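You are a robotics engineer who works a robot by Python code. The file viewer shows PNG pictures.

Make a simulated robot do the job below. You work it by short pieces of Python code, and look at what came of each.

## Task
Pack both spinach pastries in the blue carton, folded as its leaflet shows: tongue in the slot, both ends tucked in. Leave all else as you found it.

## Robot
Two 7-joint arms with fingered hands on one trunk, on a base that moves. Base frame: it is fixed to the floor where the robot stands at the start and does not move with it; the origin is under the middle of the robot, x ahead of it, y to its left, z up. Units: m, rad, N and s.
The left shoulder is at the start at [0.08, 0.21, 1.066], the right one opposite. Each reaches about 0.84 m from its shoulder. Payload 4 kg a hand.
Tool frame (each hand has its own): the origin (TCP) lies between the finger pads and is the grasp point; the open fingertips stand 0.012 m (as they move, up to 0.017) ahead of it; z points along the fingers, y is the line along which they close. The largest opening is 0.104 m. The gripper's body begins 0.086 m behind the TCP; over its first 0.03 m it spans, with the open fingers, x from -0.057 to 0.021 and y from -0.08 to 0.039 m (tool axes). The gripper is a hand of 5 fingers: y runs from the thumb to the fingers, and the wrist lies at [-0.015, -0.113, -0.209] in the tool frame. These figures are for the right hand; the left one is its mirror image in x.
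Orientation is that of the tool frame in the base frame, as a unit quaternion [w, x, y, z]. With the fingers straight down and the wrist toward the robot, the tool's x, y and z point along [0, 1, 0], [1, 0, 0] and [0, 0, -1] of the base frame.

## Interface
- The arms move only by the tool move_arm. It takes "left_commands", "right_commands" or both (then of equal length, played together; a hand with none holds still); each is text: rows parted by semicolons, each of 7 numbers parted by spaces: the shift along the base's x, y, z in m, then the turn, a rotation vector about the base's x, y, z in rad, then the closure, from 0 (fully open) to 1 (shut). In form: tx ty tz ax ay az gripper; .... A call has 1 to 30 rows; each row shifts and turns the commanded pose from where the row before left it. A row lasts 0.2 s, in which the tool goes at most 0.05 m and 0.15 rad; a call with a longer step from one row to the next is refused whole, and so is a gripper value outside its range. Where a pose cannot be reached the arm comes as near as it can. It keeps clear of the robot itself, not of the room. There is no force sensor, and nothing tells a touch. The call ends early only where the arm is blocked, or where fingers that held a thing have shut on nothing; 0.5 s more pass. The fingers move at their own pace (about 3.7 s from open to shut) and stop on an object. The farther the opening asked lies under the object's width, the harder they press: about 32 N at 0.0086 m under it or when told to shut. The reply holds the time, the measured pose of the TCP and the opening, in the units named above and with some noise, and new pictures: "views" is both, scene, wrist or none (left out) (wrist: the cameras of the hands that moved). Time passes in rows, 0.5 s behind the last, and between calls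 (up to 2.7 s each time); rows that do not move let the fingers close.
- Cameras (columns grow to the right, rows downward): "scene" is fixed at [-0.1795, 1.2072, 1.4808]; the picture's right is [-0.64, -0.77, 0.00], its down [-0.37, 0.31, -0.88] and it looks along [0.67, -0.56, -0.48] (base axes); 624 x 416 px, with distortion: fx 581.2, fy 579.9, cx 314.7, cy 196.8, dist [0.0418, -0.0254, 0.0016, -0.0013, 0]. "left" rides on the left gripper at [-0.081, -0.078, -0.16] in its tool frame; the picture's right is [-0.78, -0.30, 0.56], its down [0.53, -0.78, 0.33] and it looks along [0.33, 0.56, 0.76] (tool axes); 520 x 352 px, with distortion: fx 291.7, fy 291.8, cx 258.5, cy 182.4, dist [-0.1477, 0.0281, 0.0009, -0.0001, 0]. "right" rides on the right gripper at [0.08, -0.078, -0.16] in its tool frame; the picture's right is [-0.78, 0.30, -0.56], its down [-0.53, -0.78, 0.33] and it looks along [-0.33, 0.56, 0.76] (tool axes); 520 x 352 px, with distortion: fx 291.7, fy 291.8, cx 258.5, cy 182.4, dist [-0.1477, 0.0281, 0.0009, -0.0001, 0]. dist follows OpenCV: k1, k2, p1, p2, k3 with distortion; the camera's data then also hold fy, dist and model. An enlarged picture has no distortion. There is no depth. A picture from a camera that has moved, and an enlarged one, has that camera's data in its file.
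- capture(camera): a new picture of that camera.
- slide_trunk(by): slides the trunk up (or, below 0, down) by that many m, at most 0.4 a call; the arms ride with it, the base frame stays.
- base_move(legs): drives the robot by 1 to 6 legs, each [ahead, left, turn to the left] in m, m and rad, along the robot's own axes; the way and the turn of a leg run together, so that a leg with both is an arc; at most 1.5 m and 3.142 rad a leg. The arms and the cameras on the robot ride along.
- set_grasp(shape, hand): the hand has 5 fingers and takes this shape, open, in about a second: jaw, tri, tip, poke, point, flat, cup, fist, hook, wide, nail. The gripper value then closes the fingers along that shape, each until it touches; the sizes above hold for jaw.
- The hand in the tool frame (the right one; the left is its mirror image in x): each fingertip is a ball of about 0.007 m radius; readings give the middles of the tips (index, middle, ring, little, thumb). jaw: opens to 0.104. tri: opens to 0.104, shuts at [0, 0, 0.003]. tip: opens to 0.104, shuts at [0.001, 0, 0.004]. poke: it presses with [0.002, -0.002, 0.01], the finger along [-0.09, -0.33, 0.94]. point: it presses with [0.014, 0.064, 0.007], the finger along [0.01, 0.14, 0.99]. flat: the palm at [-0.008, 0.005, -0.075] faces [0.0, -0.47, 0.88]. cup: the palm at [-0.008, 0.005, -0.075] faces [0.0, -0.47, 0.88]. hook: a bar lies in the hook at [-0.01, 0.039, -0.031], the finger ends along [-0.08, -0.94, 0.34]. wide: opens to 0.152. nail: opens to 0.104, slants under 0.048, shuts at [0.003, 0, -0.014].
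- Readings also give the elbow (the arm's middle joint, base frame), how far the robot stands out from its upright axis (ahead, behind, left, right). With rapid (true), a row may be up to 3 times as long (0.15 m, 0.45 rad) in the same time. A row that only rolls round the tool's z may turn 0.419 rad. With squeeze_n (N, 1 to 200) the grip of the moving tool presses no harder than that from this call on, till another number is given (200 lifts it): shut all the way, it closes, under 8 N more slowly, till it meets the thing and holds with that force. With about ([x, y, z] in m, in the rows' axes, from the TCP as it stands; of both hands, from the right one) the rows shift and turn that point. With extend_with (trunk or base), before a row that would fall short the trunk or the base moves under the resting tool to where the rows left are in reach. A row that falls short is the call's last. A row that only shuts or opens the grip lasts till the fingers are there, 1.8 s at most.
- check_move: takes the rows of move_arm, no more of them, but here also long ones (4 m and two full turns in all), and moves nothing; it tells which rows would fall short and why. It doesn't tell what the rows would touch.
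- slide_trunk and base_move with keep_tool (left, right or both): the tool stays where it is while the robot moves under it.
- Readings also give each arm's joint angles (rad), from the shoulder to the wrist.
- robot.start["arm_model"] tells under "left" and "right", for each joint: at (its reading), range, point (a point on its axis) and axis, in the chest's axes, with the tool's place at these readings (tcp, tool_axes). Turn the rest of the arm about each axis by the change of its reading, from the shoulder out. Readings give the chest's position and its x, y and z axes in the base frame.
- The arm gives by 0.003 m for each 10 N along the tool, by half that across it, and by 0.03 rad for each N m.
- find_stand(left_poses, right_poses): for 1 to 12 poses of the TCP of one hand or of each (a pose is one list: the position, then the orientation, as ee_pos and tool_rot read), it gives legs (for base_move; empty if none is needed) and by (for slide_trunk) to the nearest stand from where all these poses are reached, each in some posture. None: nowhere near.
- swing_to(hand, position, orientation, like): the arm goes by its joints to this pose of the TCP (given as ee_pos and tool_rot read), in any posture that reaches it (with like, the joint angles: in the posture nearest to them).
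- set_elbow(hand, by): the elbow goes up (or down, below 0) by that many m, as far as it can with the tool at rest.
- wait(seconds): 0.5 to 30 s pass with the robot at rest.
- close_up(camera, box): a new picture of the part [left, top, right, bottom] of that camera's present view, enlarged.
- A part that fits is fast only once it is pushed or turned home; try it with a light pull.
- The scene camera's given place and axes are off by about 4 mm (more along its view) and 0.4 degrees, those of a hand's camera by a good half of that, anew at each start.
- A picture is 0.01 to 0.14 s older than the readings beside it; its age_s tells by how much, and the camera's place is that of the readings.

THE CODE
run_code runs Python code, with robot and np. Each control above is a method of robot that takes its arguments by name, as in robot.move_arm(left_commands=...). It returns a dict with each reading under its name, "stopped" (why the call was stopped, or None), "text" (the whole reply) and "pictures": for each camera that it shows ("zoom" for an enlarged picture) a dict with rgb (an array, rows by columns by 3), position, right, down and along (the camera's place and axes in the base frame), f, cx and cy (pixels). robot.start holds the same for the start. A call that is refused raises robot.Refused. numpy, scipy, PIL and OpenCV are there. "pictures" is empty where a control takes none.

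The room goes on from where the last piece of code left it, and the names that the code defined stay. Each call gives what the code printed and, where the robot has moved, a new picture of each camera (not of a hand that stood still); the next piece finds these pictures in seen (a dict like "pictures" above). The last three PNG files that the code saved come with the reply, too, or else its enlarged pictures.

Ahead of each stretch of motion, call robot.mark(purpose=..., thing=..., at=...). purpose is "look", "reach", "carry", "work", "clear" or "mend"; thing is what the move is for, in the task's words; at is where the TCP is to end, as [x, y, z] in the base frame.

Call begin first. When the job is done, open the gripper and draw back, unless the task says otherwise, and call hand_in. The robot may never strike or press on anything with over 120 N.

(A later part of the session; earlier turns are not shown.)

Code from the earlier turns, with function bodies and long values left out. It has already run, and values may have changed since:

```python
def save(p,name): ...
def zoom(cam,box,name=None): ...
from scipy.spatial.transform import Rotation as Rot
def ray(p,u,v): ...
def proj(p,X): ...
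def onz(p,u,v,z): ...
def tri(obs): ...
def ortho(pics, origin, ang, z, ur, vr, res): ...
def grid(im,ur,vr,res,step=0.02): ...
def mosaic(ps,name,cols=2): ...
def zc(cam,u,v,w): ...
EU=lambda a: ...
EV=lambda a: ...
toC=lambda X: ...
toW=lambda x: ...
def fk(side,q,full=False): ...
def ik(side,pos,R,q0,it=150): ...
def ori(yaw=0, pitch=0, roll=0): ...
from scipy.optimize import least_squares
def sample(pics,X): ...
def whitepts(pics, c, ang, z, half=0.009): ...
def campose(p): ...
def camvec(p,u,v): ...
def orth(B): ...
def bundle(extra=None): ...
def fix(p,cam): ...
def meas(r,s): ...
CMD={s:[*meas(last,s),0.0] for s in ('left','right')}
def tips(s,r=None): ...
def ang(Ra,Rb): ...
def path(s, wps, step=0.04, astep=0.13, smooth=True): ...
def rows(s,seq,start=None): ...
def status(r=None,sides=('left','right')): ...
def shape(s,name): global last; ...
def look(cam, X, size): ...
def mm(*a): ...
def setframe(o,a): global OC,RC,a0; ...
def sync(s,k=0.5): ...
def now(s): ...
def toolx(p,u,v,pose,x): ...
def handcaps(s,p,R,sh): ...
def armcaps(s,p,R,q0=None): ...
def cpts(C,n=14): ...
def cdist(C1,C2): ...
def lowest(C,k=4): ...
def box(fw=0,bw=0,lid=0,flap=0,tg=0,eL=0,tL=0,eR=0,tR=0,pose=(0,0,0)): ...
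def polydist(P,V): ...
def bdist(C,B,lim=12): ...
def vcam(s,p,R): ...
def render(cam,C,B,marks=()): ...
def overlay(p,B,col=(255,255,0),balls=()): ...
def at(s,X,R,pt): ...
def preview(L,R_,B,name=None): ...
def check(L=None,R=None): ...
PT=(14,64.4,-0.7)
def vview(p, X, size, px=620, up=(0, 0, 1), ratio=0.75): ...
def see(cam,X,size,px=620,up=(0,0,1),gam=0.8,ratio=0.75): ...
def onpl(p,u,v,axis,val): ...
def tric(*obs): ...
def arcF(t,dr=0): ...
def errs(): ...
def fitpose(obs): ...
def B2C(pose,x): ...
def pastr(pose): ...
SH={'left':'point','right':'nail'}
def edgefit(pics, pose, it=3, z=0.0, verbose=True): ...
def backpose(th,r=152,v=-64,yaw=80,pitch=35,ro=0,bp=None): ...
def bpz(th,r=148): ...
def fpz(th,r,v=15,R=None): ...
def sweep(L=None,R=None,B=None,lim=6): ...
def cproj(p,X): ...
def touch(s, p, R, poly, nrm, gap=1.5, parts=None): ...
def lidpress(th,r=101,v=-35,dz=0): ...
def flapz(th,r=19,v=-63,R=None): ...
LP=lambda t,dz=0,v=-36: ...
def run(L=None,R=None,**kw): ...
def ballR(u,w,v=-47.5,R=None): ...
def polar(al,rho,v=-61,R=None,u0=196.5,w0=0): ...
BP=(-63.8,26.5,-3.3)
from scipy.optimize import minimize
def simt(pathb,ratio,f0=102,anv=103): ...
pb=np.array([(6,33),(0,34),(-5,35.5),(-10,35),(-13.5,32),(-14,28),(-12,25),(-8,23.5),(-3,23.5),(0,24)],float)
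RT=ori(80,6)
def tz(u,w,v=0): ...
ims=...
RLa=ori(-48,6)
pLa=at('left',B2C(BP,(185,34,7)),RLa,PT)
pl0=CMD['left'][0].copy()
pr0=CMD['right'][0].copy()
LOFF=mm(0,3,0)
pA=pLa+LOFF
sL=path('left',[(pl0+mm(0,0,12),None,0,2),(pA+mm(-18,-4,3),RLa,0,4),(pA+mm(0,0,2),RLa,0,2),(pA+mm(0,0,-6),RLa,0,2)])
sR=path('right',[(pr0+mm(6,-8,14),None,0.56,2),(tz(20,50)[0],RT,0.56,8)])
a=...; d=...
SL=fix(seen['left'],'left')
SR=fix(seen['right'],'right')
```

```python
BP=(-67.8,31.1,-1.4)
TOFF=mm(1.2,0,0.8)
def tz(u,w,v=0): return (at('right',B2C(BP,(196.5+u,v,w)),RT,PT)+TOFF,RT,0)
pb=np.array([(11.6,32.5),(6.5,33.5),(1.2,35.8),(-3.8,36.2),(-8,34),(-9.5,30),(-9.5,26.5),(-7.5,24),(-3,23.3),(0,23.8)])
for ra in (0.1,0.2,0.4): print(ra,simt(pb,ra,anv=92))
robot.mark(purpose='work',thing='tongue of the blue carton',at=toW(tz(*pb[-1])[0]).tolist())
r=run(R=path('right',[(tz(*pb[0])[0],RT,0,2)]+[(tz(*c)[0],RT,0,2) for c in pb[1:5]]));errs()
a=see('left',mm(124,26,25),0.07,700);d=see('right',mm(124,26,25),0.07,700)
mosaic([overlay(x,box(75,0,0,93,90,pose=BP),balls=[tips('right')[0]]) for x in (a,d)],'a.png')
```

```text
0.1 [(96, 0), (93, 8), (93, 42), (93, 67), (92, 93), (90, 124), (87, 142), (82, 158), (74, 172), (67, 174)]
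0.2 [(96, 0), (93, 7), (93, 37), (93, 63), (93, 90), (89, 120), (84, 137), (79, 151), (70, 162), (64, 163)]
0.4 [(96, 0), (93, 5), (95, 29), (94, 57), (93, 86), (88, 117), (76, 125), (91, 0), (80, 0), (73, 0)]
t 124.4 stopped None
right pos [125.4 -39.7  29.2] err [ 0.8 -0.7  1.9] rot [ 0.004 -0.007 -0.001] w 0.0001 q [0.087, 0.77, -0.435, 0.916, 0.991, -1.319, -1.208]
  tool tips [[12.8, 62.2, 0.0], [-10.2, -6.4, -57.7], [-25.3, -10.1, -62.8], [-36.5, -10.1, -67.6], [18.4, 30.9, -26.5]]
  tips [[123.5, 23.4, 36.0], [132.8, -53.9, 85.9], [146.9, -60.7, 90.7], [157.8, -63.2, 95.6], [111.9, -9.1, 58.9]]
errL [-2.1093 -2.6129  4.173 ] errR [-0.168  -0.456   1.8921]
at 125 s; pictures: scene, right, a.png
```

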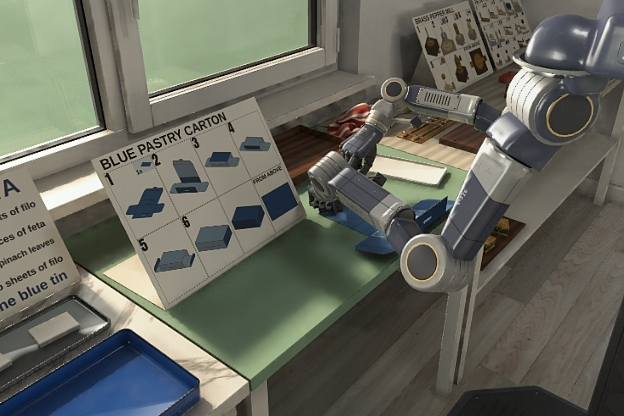

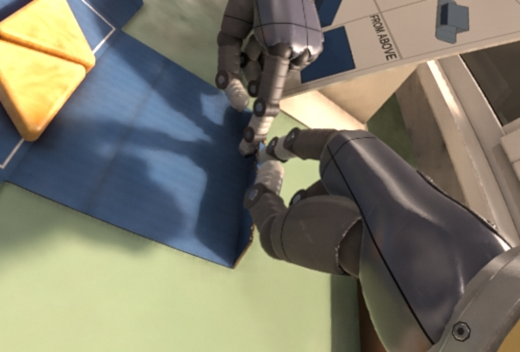

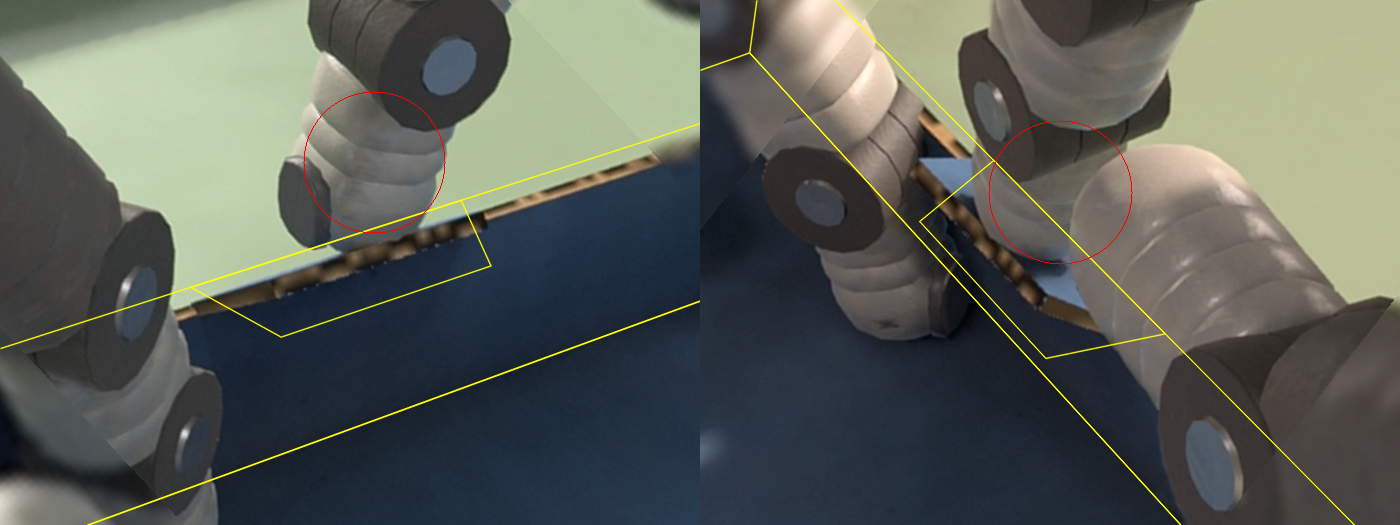

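```python
print('tip',tric((a,487,231),(d,1036-700,305)),'ball',tric((a,366,183),(d,1055-700,193)))
print('root L',onpl(a,193,318,1,42),'root R',onpl(a,487,222,1,10.5),'flap edge R',onpl(d,1130-700,338,2,25.5),onpl(d,935-700,128,2,25.5))
SR=fix(seen['right'],'right');e=see('right',mm(126,-50,12),0.06,600);mosaic([overlay(e,box(75,0,0,98,55,pose=BP))],'a.png',1)
```

```text
tip (array([115.4,  16. ,  30.5]), array([0.6, 0.6])) ball (array([123.5,  24.8,  34.5]), array([0.4, 0.4]))
root L [127.7  42.   22. ] root R [122.2  10.5  25.5] flap edge R [123.9  12.1  25.5] [125.7  50.5  25.5]
at 125 s; pictures: a.png
```

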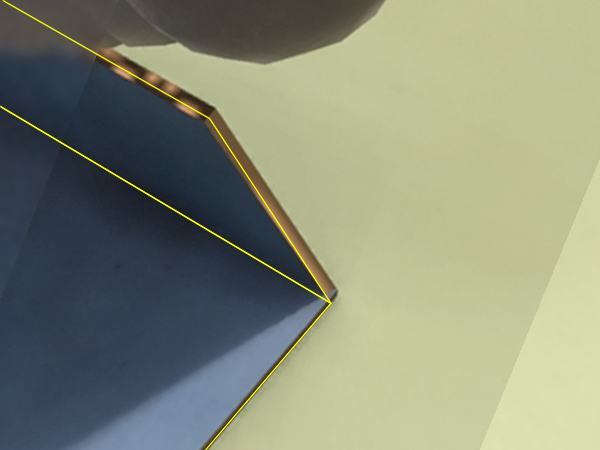

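```python
r=run(R=path('right',[(tz(*c,v=1)[0],RT,0,2) for c in ((-13,33.5),(-14.8,30.3),(-14,26.5))]));errs()
a=see('left',mm(120,26,23),0.07,700);d=see('right',mm(120,26,23),0.07,700);e=see('right',mm(126,-50,12),0.06,700)
mosaic([overlay(x,box(75,0,0,94,120,pose=BP),balls=[tips('right')[0]]) for x in (a,d,e)],'a.png')
```

```text
t 126.4 stopped None
right pos [115.9 -36.7  21.5] err [-2.7  1.1  1.7] rot [ 0.001 -0.001  0.003] w 0.0962 q [0.086, 0.747, -0.438, 0.932, 0.986, -1.316, -1.204]
  tool tips [[13.7, 61.6, 0.3], [-10.2, -6.4, -57.7], [-25.3, -10.1, -62.8], [-36.5, -10.1, -67.6], [18.4, 30.9, -26.5]]
  tips [[112.8, 26.0, 27.7], [123.7, -50.7, 78.2], [137.9, -57.4, 82.9], [148.8, -59.9, 87.7], [102.5, -6.0, 51.1]]
errL [-1.8206 -2.6207  4.0993] errR [-1.4299  1.1021  1.0361]
at 126 s; pictures: scene, right, left, a.png
```

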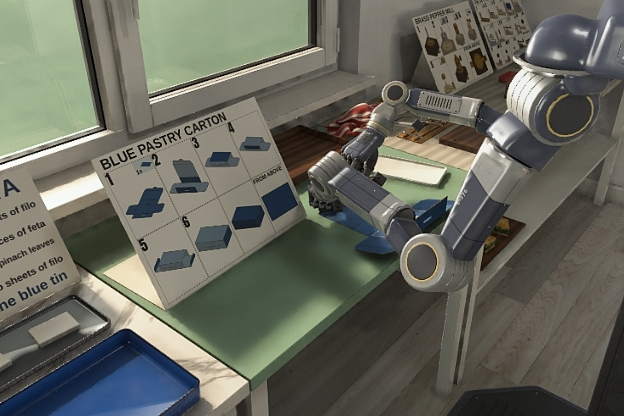

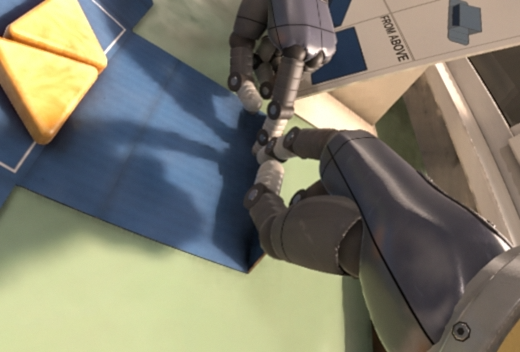

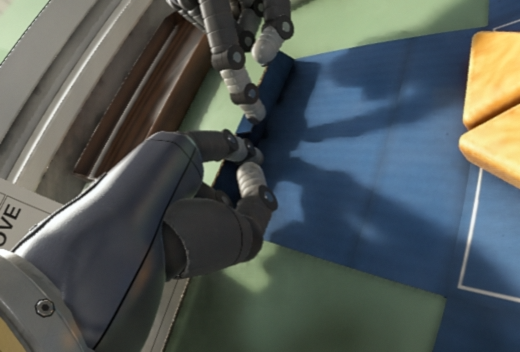

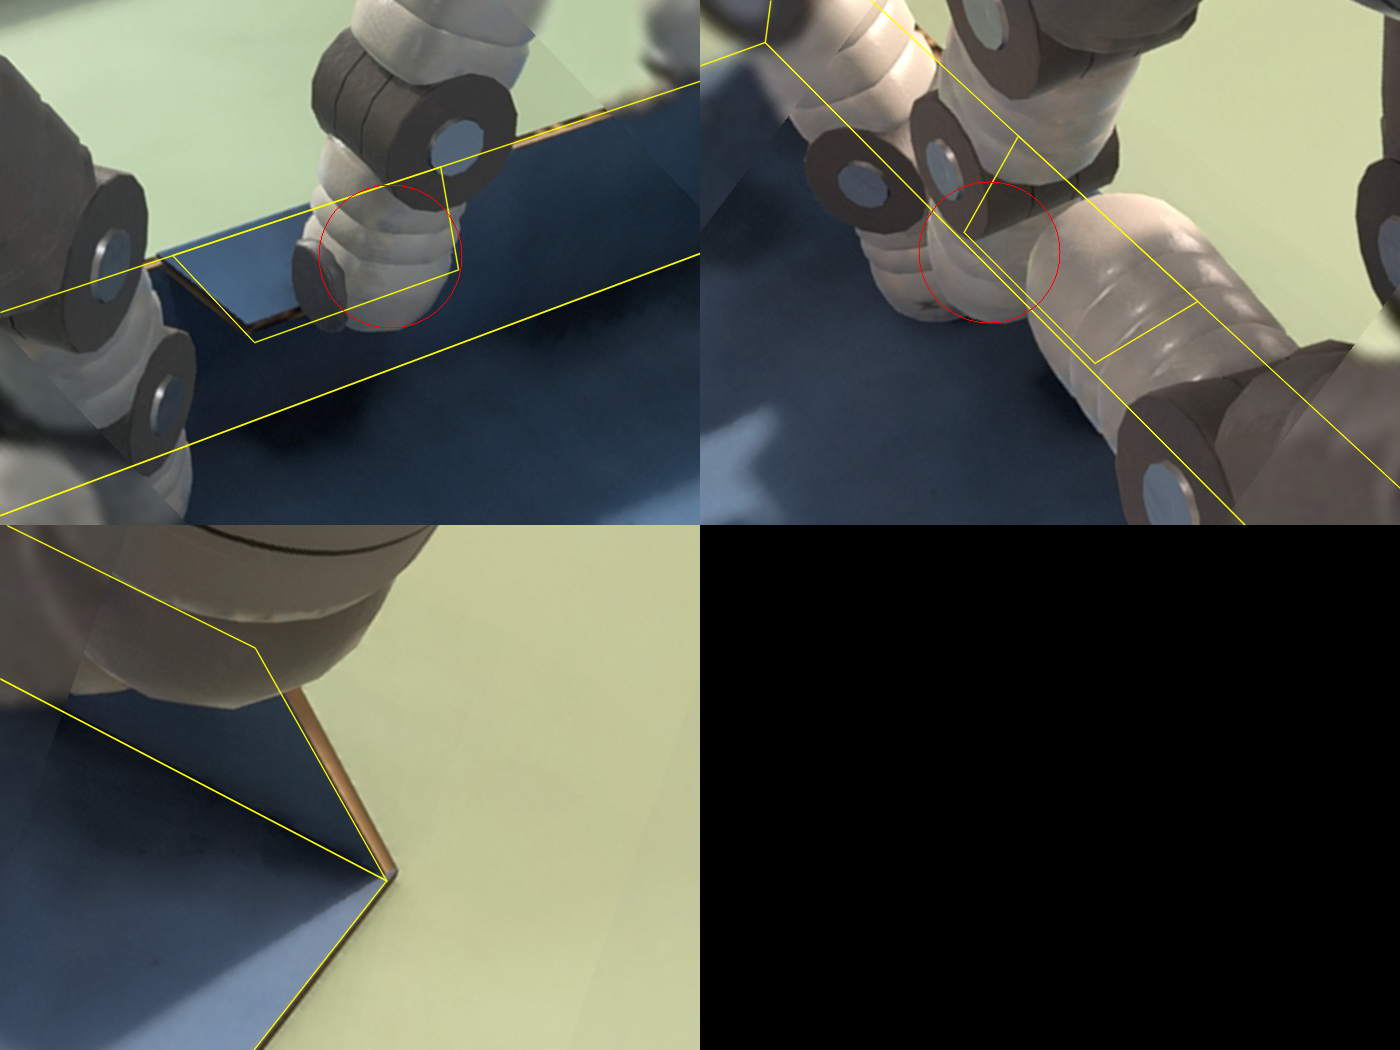

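```python
r=run(R=path('right',[(tz(*c,v=1)[0],RT,0,2) for c in ((-9.5,24.3),(-4.5,22.6))]));errs()
a=see('left',mm(124,26,23),0.07,700);e=see('right',mm(126,-50,12),0.06,700)
mosaic([overlay(x,box(75,0,0,78,150,pose=BP),balls=[tips('right')[0]]) for x in (a,e)],'a.png')
```

```text
t 127.9 stopped None
right pos [126.3 -37.2  18.1] err [-1.7  0.8  2.2] rot [ 0.001 -0.001  0.003] w 0.0002 q [0.072, 0.778, -0.431, 0.866, 0.997, -1.3, -1.234]
  tool tips [[12.3, 62.9, -0.5], [-10.2, -6.4, -57.7], [-25.3, -10.1, -62.8], [-36.5, -10.1, -67.6], [18.4, 30.9, -26.5]]
  tips [[124.9, 26.5, 25.3], [134.2, -51.2, 74.8], [148.4, -58.0, 79.5], [159.3, -60.4, 84.3], [113.0, -6.6, 47.7]]
errL [-1.5076 -4.1996  3.4895] errR [-1.7052  0.1856  1.2945]
at 128 s; pictures: scene, right, a.png
```

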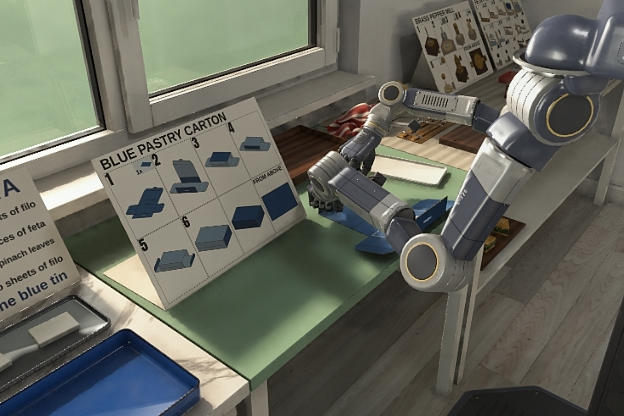

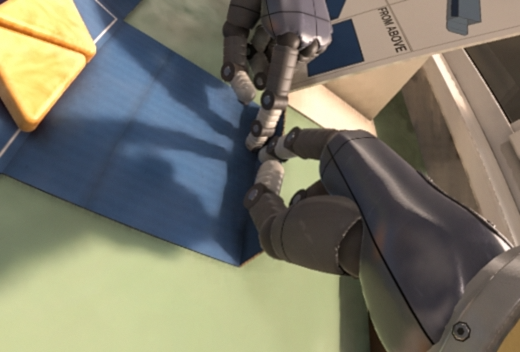

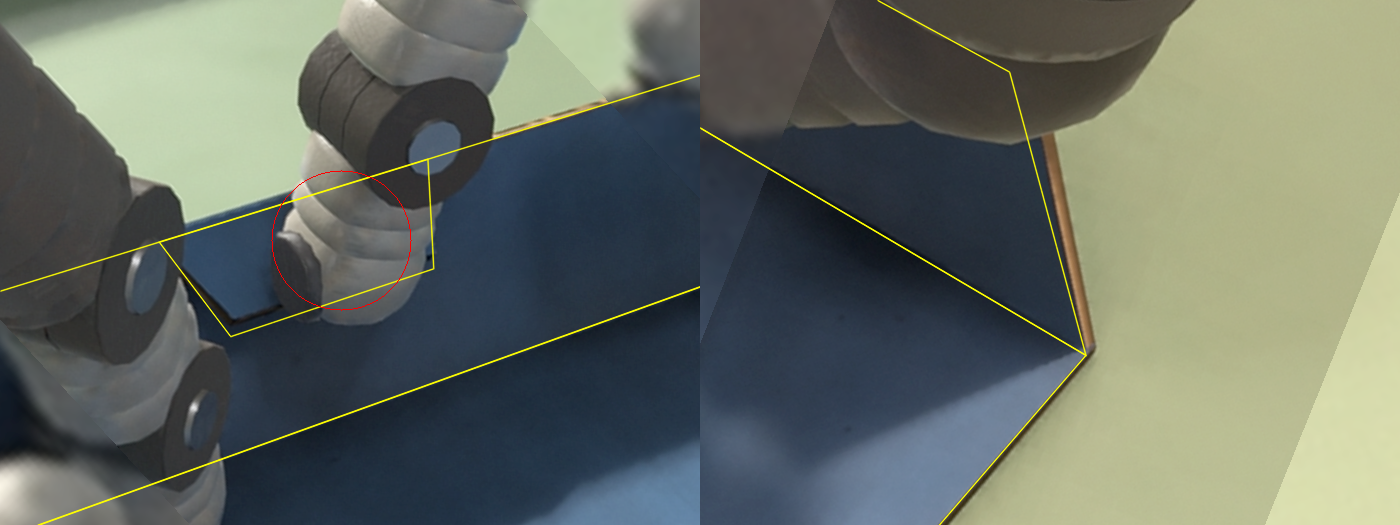

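```python
def fitang(obs,free,st):
    # obs: (pic,panel,vertex or (v0,v1) for a point on that edge,u,v)
    st=dict(st)
    def mk(x):
        s=dict(st);po=list(s['pose'])
        for k,val in zip(free,x):
            if k in ('pu','pv','pa'): po[('pu','pv','pa').index(k)]=val
            else: s[k]=val
        s['pose']=tuple(po);return s
    def f(x):
        B=box(**mk(x));r=[]
        for p,k,i,u,v in obs:
            V=B[k];sc=1000*((toW(V.mean(0))-p['position'])@p['along'])/p['f']
            if isinstance(i,tuple):
                q=cproj(p,V[list(i)]);t=q[1]-q[0];t/=np.linalg.norm(t);r.append(sc*(t[0]*(v-q[0][1])-t[1]*(u-q[0][0])))
            else: r+=list(sc*(cproj(p,V[i])[0]-(u,v)))
        return r
    x0=[st['pose'][('pu','pv','pa').index(k)] if k in ('pu','pv','pa') else st.get(k,0) for k in free]
    s=least_squares(f,x0);print(dict(zip(free,np.round(s.x,1))),'res mm',np.round(s.fun,1));return mk(s.x)
ST=dict(fw=75,bw=0,lid=0,flap=75,tg=150,pose=BP)
fitang([(a,'tg',2,233,326),(e,'flap',(0,1),344,137)],['flap','tg'],ST)
r=run(R=path('right',[(tz(-4.8,21,v=1)[0],RT,0,2)]),quiet=True)
a0_=see('left',mm(124,26,23),0.07,700)
last=robot.wait(seconds=7)
r=run(R=path('right',[(tz(*c,v=1)[0],RT,0,1) for c in ((-10,23),(-16,27),(-19,35),(-16,48))]+[(tz(-8,62,v=-25)[0],RT,0,2)]));errs()
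a=see('left',mm(124,26,23),0.07,700);d=see('right',mm(124,26,23),0.07,700);e=see('right',mm(126,-50,12),0.06,700)
mosaic([overlay(a0_,box(75,0,0,73,155,pose=BP))]+[overlay(x,box(75,0,0,93,85,pose=BP)) for x in (a,d,e)],'a.png')
```

```text
{'flap': 73.6, 'tg': 141.3} res mm [-0.4 -0.3  0.5]
t 137.4 stopped None
right pos [123.4 -62.9  56.6] err [-0.5  1.   1.3] rot [ 0.001 -0.001  0.001] w 0.0959 q [0.14, 0.782, -0.419, 0.993, 0.984, -1.422, -1.178]
  tool tips [[13.5, 62.7, -0.4], [-10.2, -6.4, -57.7], [-25.3, -10.1, -62.8], [-36.5, -10.1, -67.6], [18.4, 30.9, -26.5]]
  tips [[120.9, 0.8, 63.7], [131.3, -76.9, 113.3], [145.4, -83.7, 118.0], [156.3, -86.1, 122.8], [110.1, -32.2, 86.2]]
errL [-1.4474 -4.5708  3.6104] errR [-0.0937  0.4635  0.2617]
at 137 s; pictures: scene, right, a.png
```

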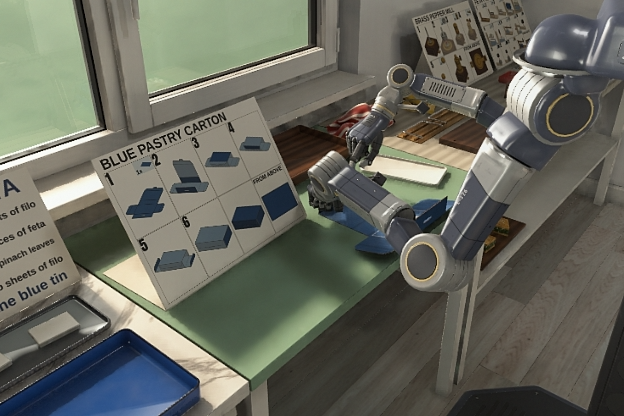

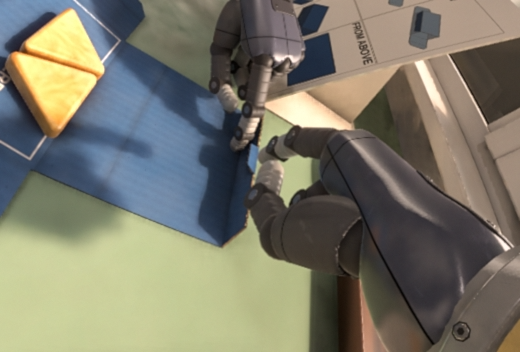

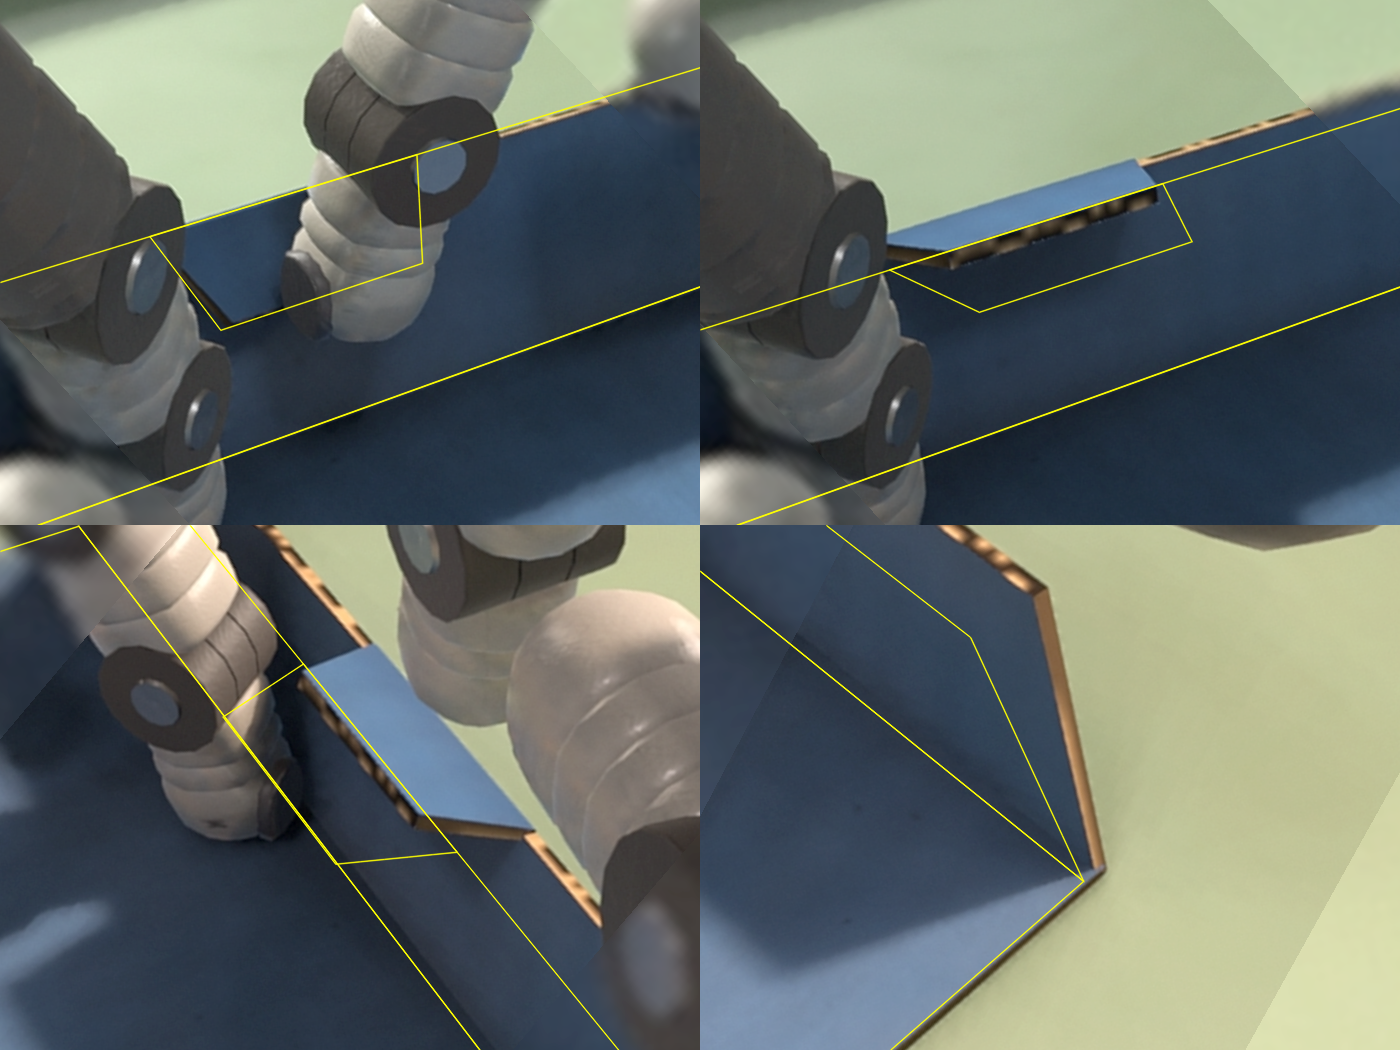

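```python
ST=fitang([(a,'tg',2,950-700,270),(a,'tg',1,1158-700,202),(d,'tg',1,412,827-525),(d,'tg',0,522,839-525),(d,'tg',2,298,684-525),(e,'flap',1,1034-700,596-525),(e,'flap',0,1092-700,872-525)],['flap','tg','pu','pv'],dict(ST,flap=82,tg=80))
```

```text
{'flap': 78.8, 'tg': 92.0, 'pu': -66.8, 'pv': 30.6} res mm [-0.5 -0.6 -0.3 -0.5 -0.6  0.6  0.3 -0.6 -0.8  0.5  0.2 -0.2  0.3  0.5]
at 137 s; pictures: none, as the robot has not moved
```

```python
BP=ST['pose']
def RLv(ro): return Rot.from_euler('y',-ro,degrees=True).as_matrix()@ori(-90+BP[2],17)
def anv(ro,u=39,v=72.5,dz=0): return (at('left',B2C(BP,(u,v,7+dz)),RLv(ro),PT)+LOFF,RLv(ro),0)
def lpos(th,r,v,R): 
    t=np.radians(th);return at('left',B2C(BP,(49.5+r*np.cos(t)-7*np.sin(t),v,r*np.sin(t)+7*np.cos(t))),R,PT)+LOFF
LOFF=mm(1.5,3.5,0)
def lidz(bw,lid,L=90,v=-60,pitch=45,yaw=85,gap=1.2):
    t=np.radians(bw);t2=np.radians(bw+lid);R=ori(yaw,pitch);nr=np.array([np.sin(t2),0,-np.cos(t2)])
    c=B2C(BP,np.array([49.5+45.5*np.cos(t)+L*np.cos(t2),v,45.5*np.sin(t)+L*np.sin(t2)])+9*nr)
    return touch('right',at('right',c,R,PT),R,box(75,bw,lid,79,92,pose=BP)['lid'],nr,gap,['idx']),R,0
plan=[(24,0,45),(45,1,45),(70,4,40),(95,8,35),(110,14,30),(110,35,22),(110,55,16),(110,68,14)]
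ims=[]
for bw,li,pi in plan:
    print(bw,li);im=preview((*anv(20)[:2],'point'),(*lidz(bw,li,pitch=pi)[:2],'point'),box(75,bw,li,79,92,pose=BP))
ims=im+preview((*anv(0,u=41)[:2],'point'),(*lidz(90,90,pitch=14)[:2],'point'),box(90,90,90,79,92,pose=BP))
mosaic(ims,'a.png',3)
pr0=CMD['right'][0].copy();pl0=CMD['left'][0].copy()
pW=lidz(24,0)[0]+mm(0,-45,8)
sR=path('right',[(pr0+mm(0,-75,12),ori(82,14),0,2),(pW,ori(85,45),0,5)])
sL=path('left',[(pl0,RLa,0,2),(lpos(2,133,35,RLa),RLa,0,1),(lpos(10,126,35,RLa),RLa,0,2),(lpos(26,110,36,RLa),RLa,0,3),(lpos(50,85,48,ori(-65,10)),ori(-65,10),0,3),(anv(20,u=34,dz=25)[0],RLv(20),0,5)])
sweep(sL,sR,lambda i:box(75,[0,0,2,6,10,15,21,26][min(i,7)],0,79,92,pose=BP));check(sL,sR)
```

```text
24 0
L (array([ 1.22,  0.5 , -1.21,  1.35,  1.44, -1.44, -1.94]), 0.0, 0.57) [(-0.3, 'l_idx2'), (5.7, 'l_th1'), (7.7, 'l_th2')] {'base': (-0.3, 'l_idx2'), 'bw': (4.2, 'l_idx2'), 'eL': (0.6, 'l_idx2'), 'tL': (5.7, 'l_th1')} {}
R (array([ 0.15,  1.06, -0.04,  0.03,  1.47, -1.52, -2.32]), 0.0996, 0.0) [(-5.8, 'r_th0'), (-1.8, 'r_th1'), (0.2, 'r_mid1')] {'lid': (1.2, 'r_idx1'), 'flap': (2.1, 'r_idx1')} {'tray': (-6.6, 'r_flange')}
  LR (184.2, 'l_idx2', 'r_idx2')
45 1
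L (array([ 1.22,  0.5 , -1.21,  1.35,  1.44, -1.44, -1.94]), 0.0, 0.57) [(-0.3, 'l_idx2'), (5.7, 'l_th1'), (7.7, 'l_th2')] {'base': (-0.3, 'l_idx2'), 'bw': (4.2, 'l_idx2'), 'eL': (0.6, 'l_idx2'), 'tL': (5.7, 'l_th1')} {}
R (array([ 0.25,  0.71, -0.25,  0.57,  1.6 , -1.54, -1.87]), 0.0, 0.47) [(44.0, 'r_th0'), (48.0, 'r_th1'), (50.0, 'r_mid1')] {'lid': (1.2, 'r_idx1'), 'flap': (1.2, 'r_idx1')} {}
  LR (180.9, 'l_idx2', 'r_idx2')
70 4
L (array([ 1.22,  0.5 , -1.21,  1.35,  1.44, -1.44, -1.94]), 0.0, 0.57) [(-0.3, 'l_idx2'), (5.7, 'l_th1'), (7.7, 'l_th2')] {'base': (-0.3, 'l_idx2'), 'bw': (3.6, 'l_idx2'), 'eL': (0.6, 'l_idx2'), 'tL': (5.7, 'l_th1')} {}
R (array([ 0.46,  0.49, -0.46,  1.15,  1.55, -1.53, -1.53]), 0.0, 0.48) [(95.3, 'r_th0'), (98.3, 'r_mid1'), (99.0, 'r_mid2')] {'lid': (1.2, 'r_idx1'), 'flap': (1.2, 'r_idx1')} {}
  LR (173.2, 'l_idx1', 'r_idx2')
95 8
L (array([ 1.22,  0.5 , -1.21,  1.35,  1.44, -1.44, -1.94]), 0.0, 0.57) [(-0.3, 'l_idx2'), (5.7, 'l_th1'), (7.7, 'l_th2')] {'base': (-0.3, 'l_idx2'), 'bw': (1.1, 'l_idx2'), 'eL': (0.6, 'l_idx2'), 'tL': (5.7, 'l_th1')} {}
R (array([ 0.61,  0.29, -0.53,  1.53,  1.4 , -1.61, -1.37]), 0.0, 0.4) [(112.9, 'r_th0'), (113.0, 'r_mid1'), (113.7, 'r_mid2')] {'lid': (1.2, 'r_idx2'), 'flap': (3.7, 'r_idx2')} {}
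  LR (163.5, 'l_idx0', 'r_idx2')
110 14
L (array([ 1.22,  0.5 , -1.21,  1.35,  1.44, -1.44, -1.94]), 0.0, 0.57) [(-0.3, 'l_idx2'), (5.7, 'l_th1'), (7.7, 'l_th2')] {'base': (-0.3, 'l_idx2'), 'bw': (-1.7, 'l_idx2'), 'lid': (5.1, 'l_idx1'), 'eL': (0.6, 'l_idx2'), 'tL': (5.7, 'l_th1')} {}
R (array([ 0.62,  0.15, -0.48,  1.71,  1.26, -1.7 , -1.34]), 0.0, 0.31) [(105.8, 'r_mid1'), (106.5, 'r_mid2'), (108.6, 'r_th0')] {'lid': (1.2, 'r_idx2'), 'flap': (6.3, 'r_idx2')} {}
  LR (161.5, 'l_idx0', 'r_idx2')
110 35
L (array([ 1.22,  0.5 , -1.21,  1.35,  1.44, -1.44, -1.94]), 0.0, 0.57) [(-0.3, 'l_idx2'), (5.7, 'l_th1'), (7.7, 'l_th2')] {'base': (-0.3, 'l_idx2'), 'bw': (-1.7, 'l_idx2'), 'lid': (5.1, 'l_idx1'), 'eL': (0.6, 'l_idx2'), 'tL': (5.7, 'l_th1')} {}
R (array([ 0.57,  0.07, -0.45,  1.83,  1.09, -1.75, -1.3 ]), 0.0, 0.25) [(94.0, 'r_idx2'), (94.2, 'r_mid1'), (94.9, 'r_mid2')] {'lid': (1.2, 'r_idx2'), 'flap': (7.0, 'r_idx2')} {}
  LR (161.0, 'l_idx0', 'r_idx2')
110 55
L (array([ 1.22,  0.5 , -1.21,  1.35,  1.44, -1.44, -1.94]), 0.0, 0.57) [(-0.3, 'l_idx2'), (5.7, 'l_th1'), (7.7, 'l_th2')] {'base': (-0.3, 'l_idx2'), 'bw': (-1.7, 'l_idx2'), 'lid': (5.0, 'l_idx1'), 'eL': (0.6, 'l_idx2'), 'tL': (5.7, 'l_th1')} {}
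R (array([ 0.5 ,  0.  , -0.41,  1.88,  0.95, -1.76, -1.32]), 0.0, 0.25) [(67.0, 'r_idx2'), (73.9, 'r_mid1'), (74.6, 'r_mid2')] {'lid': (1.2, 'r_idx2'), 'flap': (7.0, 'r_idx2')} {}
  LR (159.8, 'l_idx1', 'r_idx2')
110 68
L (array([ 1.22,  0.5 , -1.21,  1.35,  1.44, -1.44, -1.94]), 0.0, 0.57) [(-0.3, 'l_idx2'), (5.7, 'l_th1'), (7.7, 'l_th2')] {'base': (-0.3, 'l_idx2'), 'bw': (-1.7, 'l_idx2'), 'lid': (4.9, 'l_idx1'), 'eL': (0.6, 'l_idx2'), 'tL': (5.7, 'l_th1')} {}
R (array([ 0.46, -0.03, -0.38,  1.86,  0.89, -1.73, -1.36]), 0.0, 0.27) [(47.1, 'r_idx2'), (56.3, 'r_mid1'), (57.0, 'r_mid2')] {'fw': (5.9, 'r_idx2'), 'lid': (1.2, 'r_idx2'), 'flap': (7.0, 'r_idx2')} {}
  LR (157.7, 'l_idx1', 'r_idx2')
L (array([ 1.  ,  0.7 , -1.23,  1.12,  1.61, -1.49, -1.69]), 0.0, 0.52) [(-0.3, 'l_idx2'), (5.5, 'l_mid1'), (6.2, 'l_mid2')] {'base': (-0.3, 'l_idx2'), 'bw': (-0.7, 'l_idx2'), 'lid': (5.8, 'l_idx1'), 'eL': (0.6, 'l_idx2'), 'tL': (6.8, 'l_th1')} {}
R (array([ 0.51,  0.03, -0.45,  1.82,  0.91, -1.72, -1.34]), 0.0, 0.29) [(46.7, 'r_idx2'), (55.9, 'r_mid1'), (56.6, 'r_mid2')] {'fw': (6.4, 'r_idx2'), 'lid': (1.2, 'r_idx2'), 'flap': (7.0, 'r_idx2')} {}
  LR (151.5, 'l_idx2', 'r_idx2')
0 {'lid': (-6.3, 'l_idx2'), 'flap': (0.2, 'l_idx2')} (-6.3, 'l_idx2')
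1 {'lid': (-6.3, 'l_idx2'), 'flap': (0.2, 'l_idx2')} (-6.3, 'l_idx2')
2 {'lid': (-0.3, 'l_idx2')}
3 {'lid': (-0.5, 'l_idx2')}
4 {'lid': (-0.5, 'l_idx2')}
5 {'lid': (-0.6, 'l_idx2')}
6 {'lid': (-1.3, 'l_idx2')} {'tray': (-8.8, 'r_th0')} ('right', (array([ 0.21,  1.08, -0.21,  0.03,  1.59, -1.61, -2.32]), 0.1233, 0.0))
7 {'lid': (-0.9, 'l_idx2')} {'tray': (-8.8, 'r_th0')} ('right', (array([ 0.23,  1.09, -0.11,  0.03,  1.48, -1.6 , -2.32]), 0.1233, 0.0))
8 {'tray': (-8.8, 'r_th0')} ('right', (array([ 0.24,  1.09, -0.04,  0.03,  1.41, -1.59, -2.32]), 0.1236, 0.0))
9 {'tray': (-8.8, 'r_th0')} ('right', (array([ 0.24,  1.09,  0.01,  0.03,  1.35, -1.58, -2.31]), 0.1239, 0.0))
10 {'tray': (-8.8, 'r_th0')} ('right', (array([ 0.25,  1.09,  0.05,  0.03,  1.31, -1.58, -2.31]), 0.1242, 0.0))
11 {'tray': (-8.8, 'r_th0')} ('right', (array([ 0.26,  1.09,  0.08,  0.03,  1.27, -1.58, -2.31]), 0.1245, 0.0))
12 {'tray': (-8.8, 'r_th0')} ('right', (array([ 0.26,  1.09,  0.11,  0.03,  1.24, -1.57, -2.31]), 0.1247, 0.0))
13 {'tray': (-8.8, 'r_th0')} ('right', (array([ 0.26,  1.09,  0.14,  0.03,  1.22, -1.57, -2.31]), 0.125, 0.0))
14 {'tray': (-8.8, 'r_th0')} ('right', (array([ 0.27,  1.09,  0.16,  0.03,  1.2 , -1.57, -2.3 ]), 0.1252, 0.0))
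15 {'tray': (-8.8, 'r_th0')} ('right', (array([ 0.27,  1.09,  0.17,  0.03,  1.18, -1.57, -2.3 ]), 0.1254, 0.0))
min LR (100.4, 'l_idx0', 'r_idx2', 0) end q {'left': array([ 1.29,  0.56, -1.3 ,  1.43,  1.51, -1.42, -1.87]), 'right': array([ 0.27,  1.09,  0.17,  0.03,  1.18, -1.57, -2.3 ])}
Traceback (most recent call last):
  File "code75", line 22, in <module>
    sweep(sL,sR,lambda i:box(75,[0,0,2,6,10,15,21,26][min(i,7)],0,79,92,pose=BP));check(sL,sR)
                                                                                  ~~~~~^^^^^^^
  File "code25", line 5, in check
    r=robot.check_move(**{s+'_commands':rows(s,v[:30]) for s,v in seqs.items()});print('\n'.join(l for l in r['text'].split('\n') if 'fingertips' not in l));return 'every row is in reach' in r['text']
                                        ~~~~^^^^^^^^^^
  File "code14", line 25, in rows
    assert np.linalg.norm(d)<=0.05 and np.linalg.norm(a)<=0.15,(d,a)
           ^^^^^^^^^^^^^^^^^^^^^^^^^^^^^^^^^^^^^^^^^^^^^^^^^^^
AssertionError: (array([ 0.0091, -0.0489,  0.009 ]), array([0.0698, 0.0018, 0.0174]))
at 137 s; pictures: a.png
```

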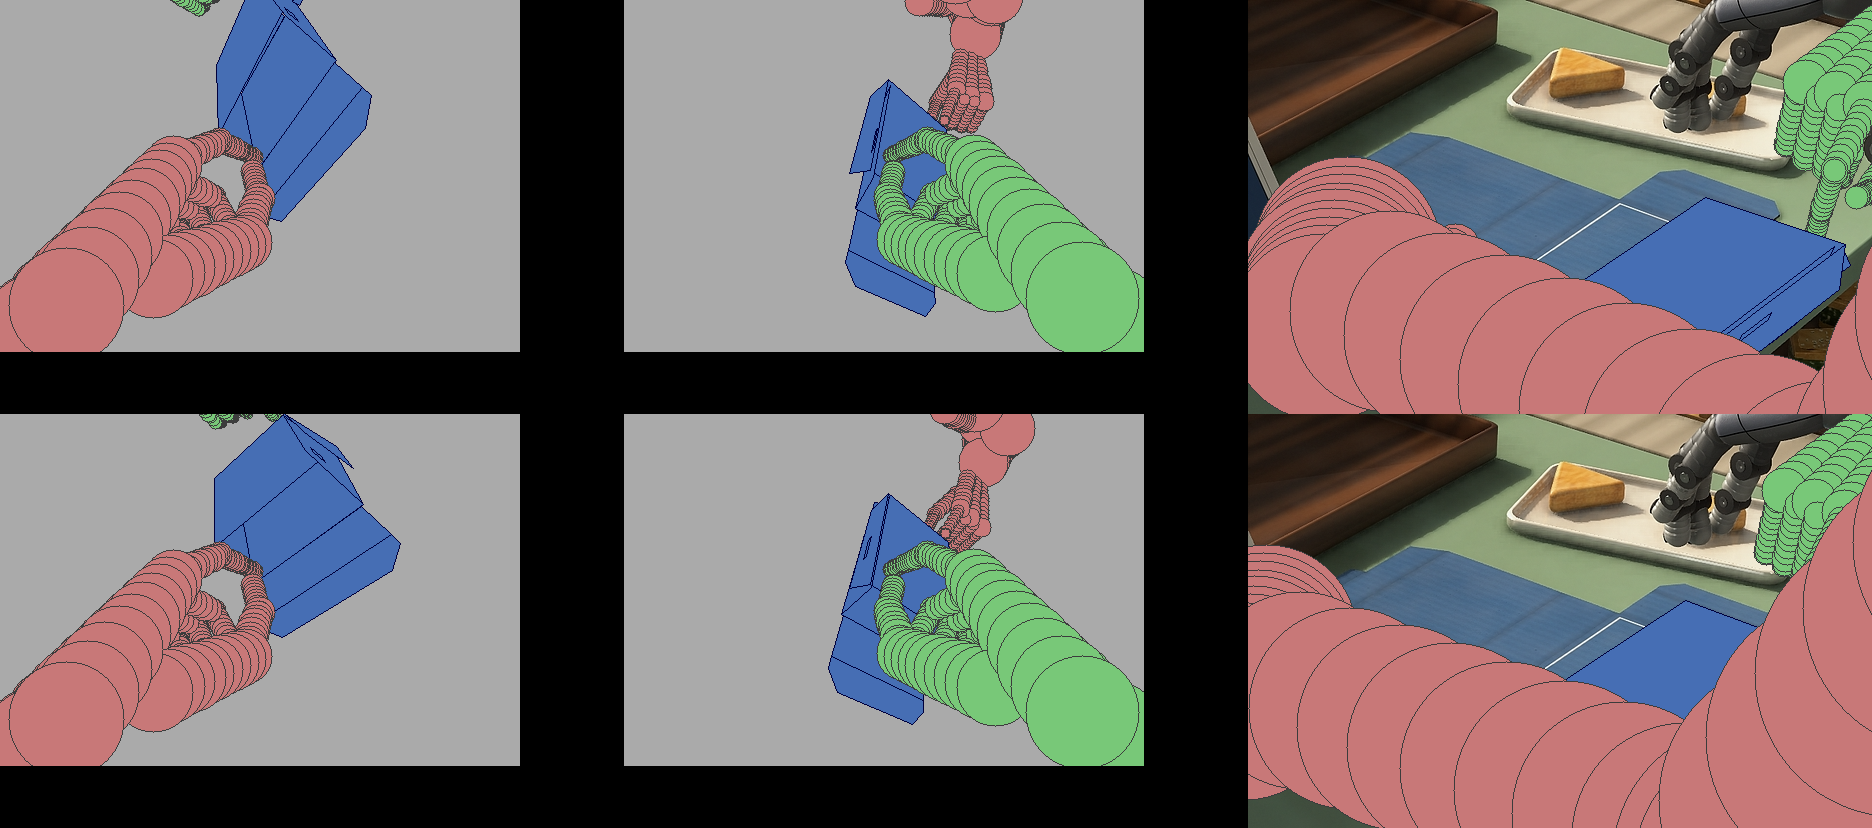

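```python
def lidz(bw,lid,v=-15,pitch=0,yaw=85,gap=1.2,L=91):
    t=np.radians(bw);t2=np.radians(bw+lid);R=ori(yaw,pitch);nr=np.array([np.sin(t2),0,-np.cos(t2)])
    h=np.array([49.5+45.5*np.cos(t),v,45.5*np.sin(t)]);dd=np.array([np.cos(t2),0,np.sin(t2)])
    if bw+lid<92: c=h+101.5*dd+np.array([9,0,-6-4*(bw+lid)/92]);nr=np.array([1.,0,0])
    else: c=h+L*dd+9*nr
    return touch('right',at('right',B2C(BP,c),R,PT),R,box(75,bw,lid,79,92,pose=BP)['lid'],nr,gap,['idx']),R,0
plan=[(24,0,-2),(45,1,0),(70,4,4),(95,8,8),(110,14,10),(110,35,12),(110,55,12),(110,68,10)]
for bw,li,pi in plan:
    p,R,_=lidz(bw,li,pitch=pi);print(bw,li,armcaps('right',p,R)[1],bdist([h for h in handcaps('right',p,R,'point') if 'idx' not in h[0]],box(75,bw,li,79,92,pose=BP)))
pW=lidz(24,0,pitch=-2)[0]+mm(22,0,0)
sR=path('right',[(pW+mm(2,0,8),ori(85,-2),0,2),(pW,ori(85,-2),0,5)])
sL=path('left',[(pl0,RLa,0,2),(lpos(2,133,35,RLa),RLa,0,1),(lpos(10,126,35,RLa),RLa,0,2),(lpos(26,110,36,RLa),RLa,0,3),(lpos(50,85,48,ori(-65,10)),ori(-65,10),0,3),(anv(20,u=34,dz=22)[0],RLv(20),0,5)])
sweep(sL,sR,lambda i:box(75,[0,0,2,6,10,15,21,26][min(i,7)],0,79,92,pose=BP));check(sL,sR)
```

```text
24 0 (array([ 0.11,  0.95, -0.63,  0.82,  1.06, -1.4 , -1.17]), 0.0, 0.61) {'lid': (11.2, 'r_th1'), 'flap': (-3.4, 'r_th1')}
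45 1 (array([ 0.23,  0.91, -0.73,  1.09,  1.13, -1.47, -1.01]), 0.0, 0.54) {'lid': (8.4, 'r_th1'), 'flap': (2.0, 'r_th1')}
70 4 (array([ 0.39,  0.81, -0.84,  1.42,  1.19, -1.51, -0.86]), 0.0, 0.5) {'lid': (3.5, 'r_th1'), 'flap': (2.7, 'r_th1')}
95 8 (array([ 0.52,  0.6 , -0.87,  1.71,  1.13, -1.56, -0.81]), 0.0, 0.45) {'lid': (1.2, 'r_th1'), 'flap': (1.2, 'r_th1')}
110 14 (array([ 0.55,  0.37, -0.8 ,  1.86,  1.01, -1.63, -0.88]), 0.0, 0.38) {'lid': (4.4, 'r_th1'), 'flap': (4.4, 'r_th1')}
110 35 (array([ 0.47,  0.16, -0.64,  1.91,  0.92, -1.66, -1.03]), 0.0, 0.34) {'lid': (7.2, 'r_th1'), 'flap': (7.2, 'r_th1')}
110 55 (array([ 0.39,  0.04, -0.53,  1.91,  0.85, -1.65, -1.14]), 0.0, 0.36) {'lid': (11.1, 'r_th1'), 'flap': (11.1, 'r_th1')}
110 68 (array([ 0.36,  0.  , -0.51,  1.89,  0.79, -1.62, -1.18]), 0.0, 0.38) {}
0 {'lid': (-6.3, 'l_idx2'), 'flap': (0.2, 'l_idx2')} (-6.3, 'l_idx2')
1 {'lid': (-6.3, 'l_idx2'), 'flap': (0.2, 'l_idx2')} (-6.3, 'l_idx2')
2 {'lid': (-0.3, 'l_idx2')}
3 {'lid': (-0.5, 'l_idx2')}
4 {'lid': (-0.5, 'l_idx2')}
5 {'lid': (-0.6, 'l_idx2')}
6 {'lid': (-1.3, 'l_idx2')}
7 {'lid': (-0.9, 'l_idx2')}
min LR (46.9, 'l_idx0', 'r_idx2', 0) end q {'left': array([ 1.29,  0.56, -1.3 ,  1.42,  1.5 , -1.42, -1.87]), 'right': array([ 0.14,  1.1 , -0.95,  0.65,  1.37, -1.27, -1.2 ])}
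every row is in reach
at 137 s; pictures: scene
```

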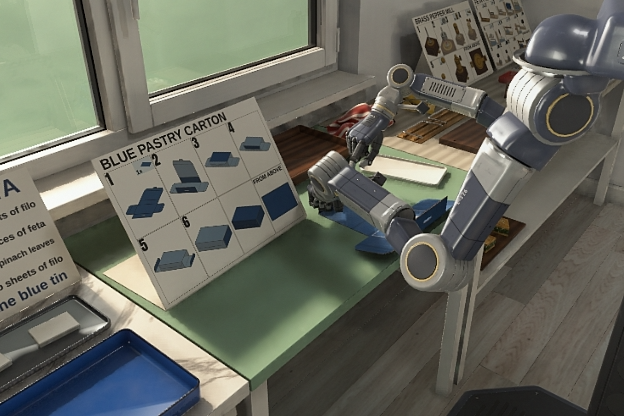

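```python
robot.mark(purpose='reach',thing='lid of the blue carton',at=toW(pW).tolist())
r=run(sL,sR);errs()
P1=edgefit([look('left',mm(-60,40,0),0.22)],(BP[0],BP[1],BP[2]))
a=see('left',mm(-50,50,10),0.24,700);d=see('right',mm(30,20,30),0.3,700);z_=see('scene',mm(20,30,30),0.36,700)
mosaic([overlay(x,box(75,24,0,79,92,pose=P1 if P1 is not None else BP)) for x in (a,d,z_)],'a.png')
```

```text
t 141.1 stopped None
left pos [ -8.7 163.9  16.7] err [-0.4 -2.9  0.8] rot [ 0.001 -0.001  0.005] w 0.0959 q [1.234, 0.45, -1.145, 1.456, 1.377, -1.51, -1.868]
  tool tips [[-13.8, 62.3, 0.5], [9.3, -7.1, -57.1], [24.8, -10.6, -62.7], [37.6, -9.3, -66.6], [-17.5, 31.1, -27.2]]
  tips [[-28.9, 104.4, 28.1], [-17.6, 187.0, 69.5], [-4.4, 191.7, 78.9], [6.2, 191.3, 87.2], [-37.6, 142.4, 43.5]]
right pos [153.7 -54.   55.4] err [-1.3  0.5  1.1] rot [-0.002 -0.004 -0.   ] w 0.0959 q [0.028, 0.983, -0.463, 0.707, 0.953, -1.415, -1.243]
  tool tips [[13.5, 62.7, -0.4], [-10.2, -6.4, -57.7], [-25.3, -10.1, -62.8], [-36.5, -10.1, -67.6], [18.4, 30.9, -26.5]]
  tips [[145.8, 9.6, 53.5], [163.3, -59.2, 113.4], [178.0, -64.0, 118.7], [189.1, -64.8, 123.5], [138.1, -20.7, 80.7]]
errL [-0.7116 -5.523   0.5328] errR [-0.8243  1.1183 -0.0268]
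pose [-67.77  27.05  -1.4 ] n 43 nv 23 res 0.06
at 141 s; pictures: scene, right, left, a.png
```

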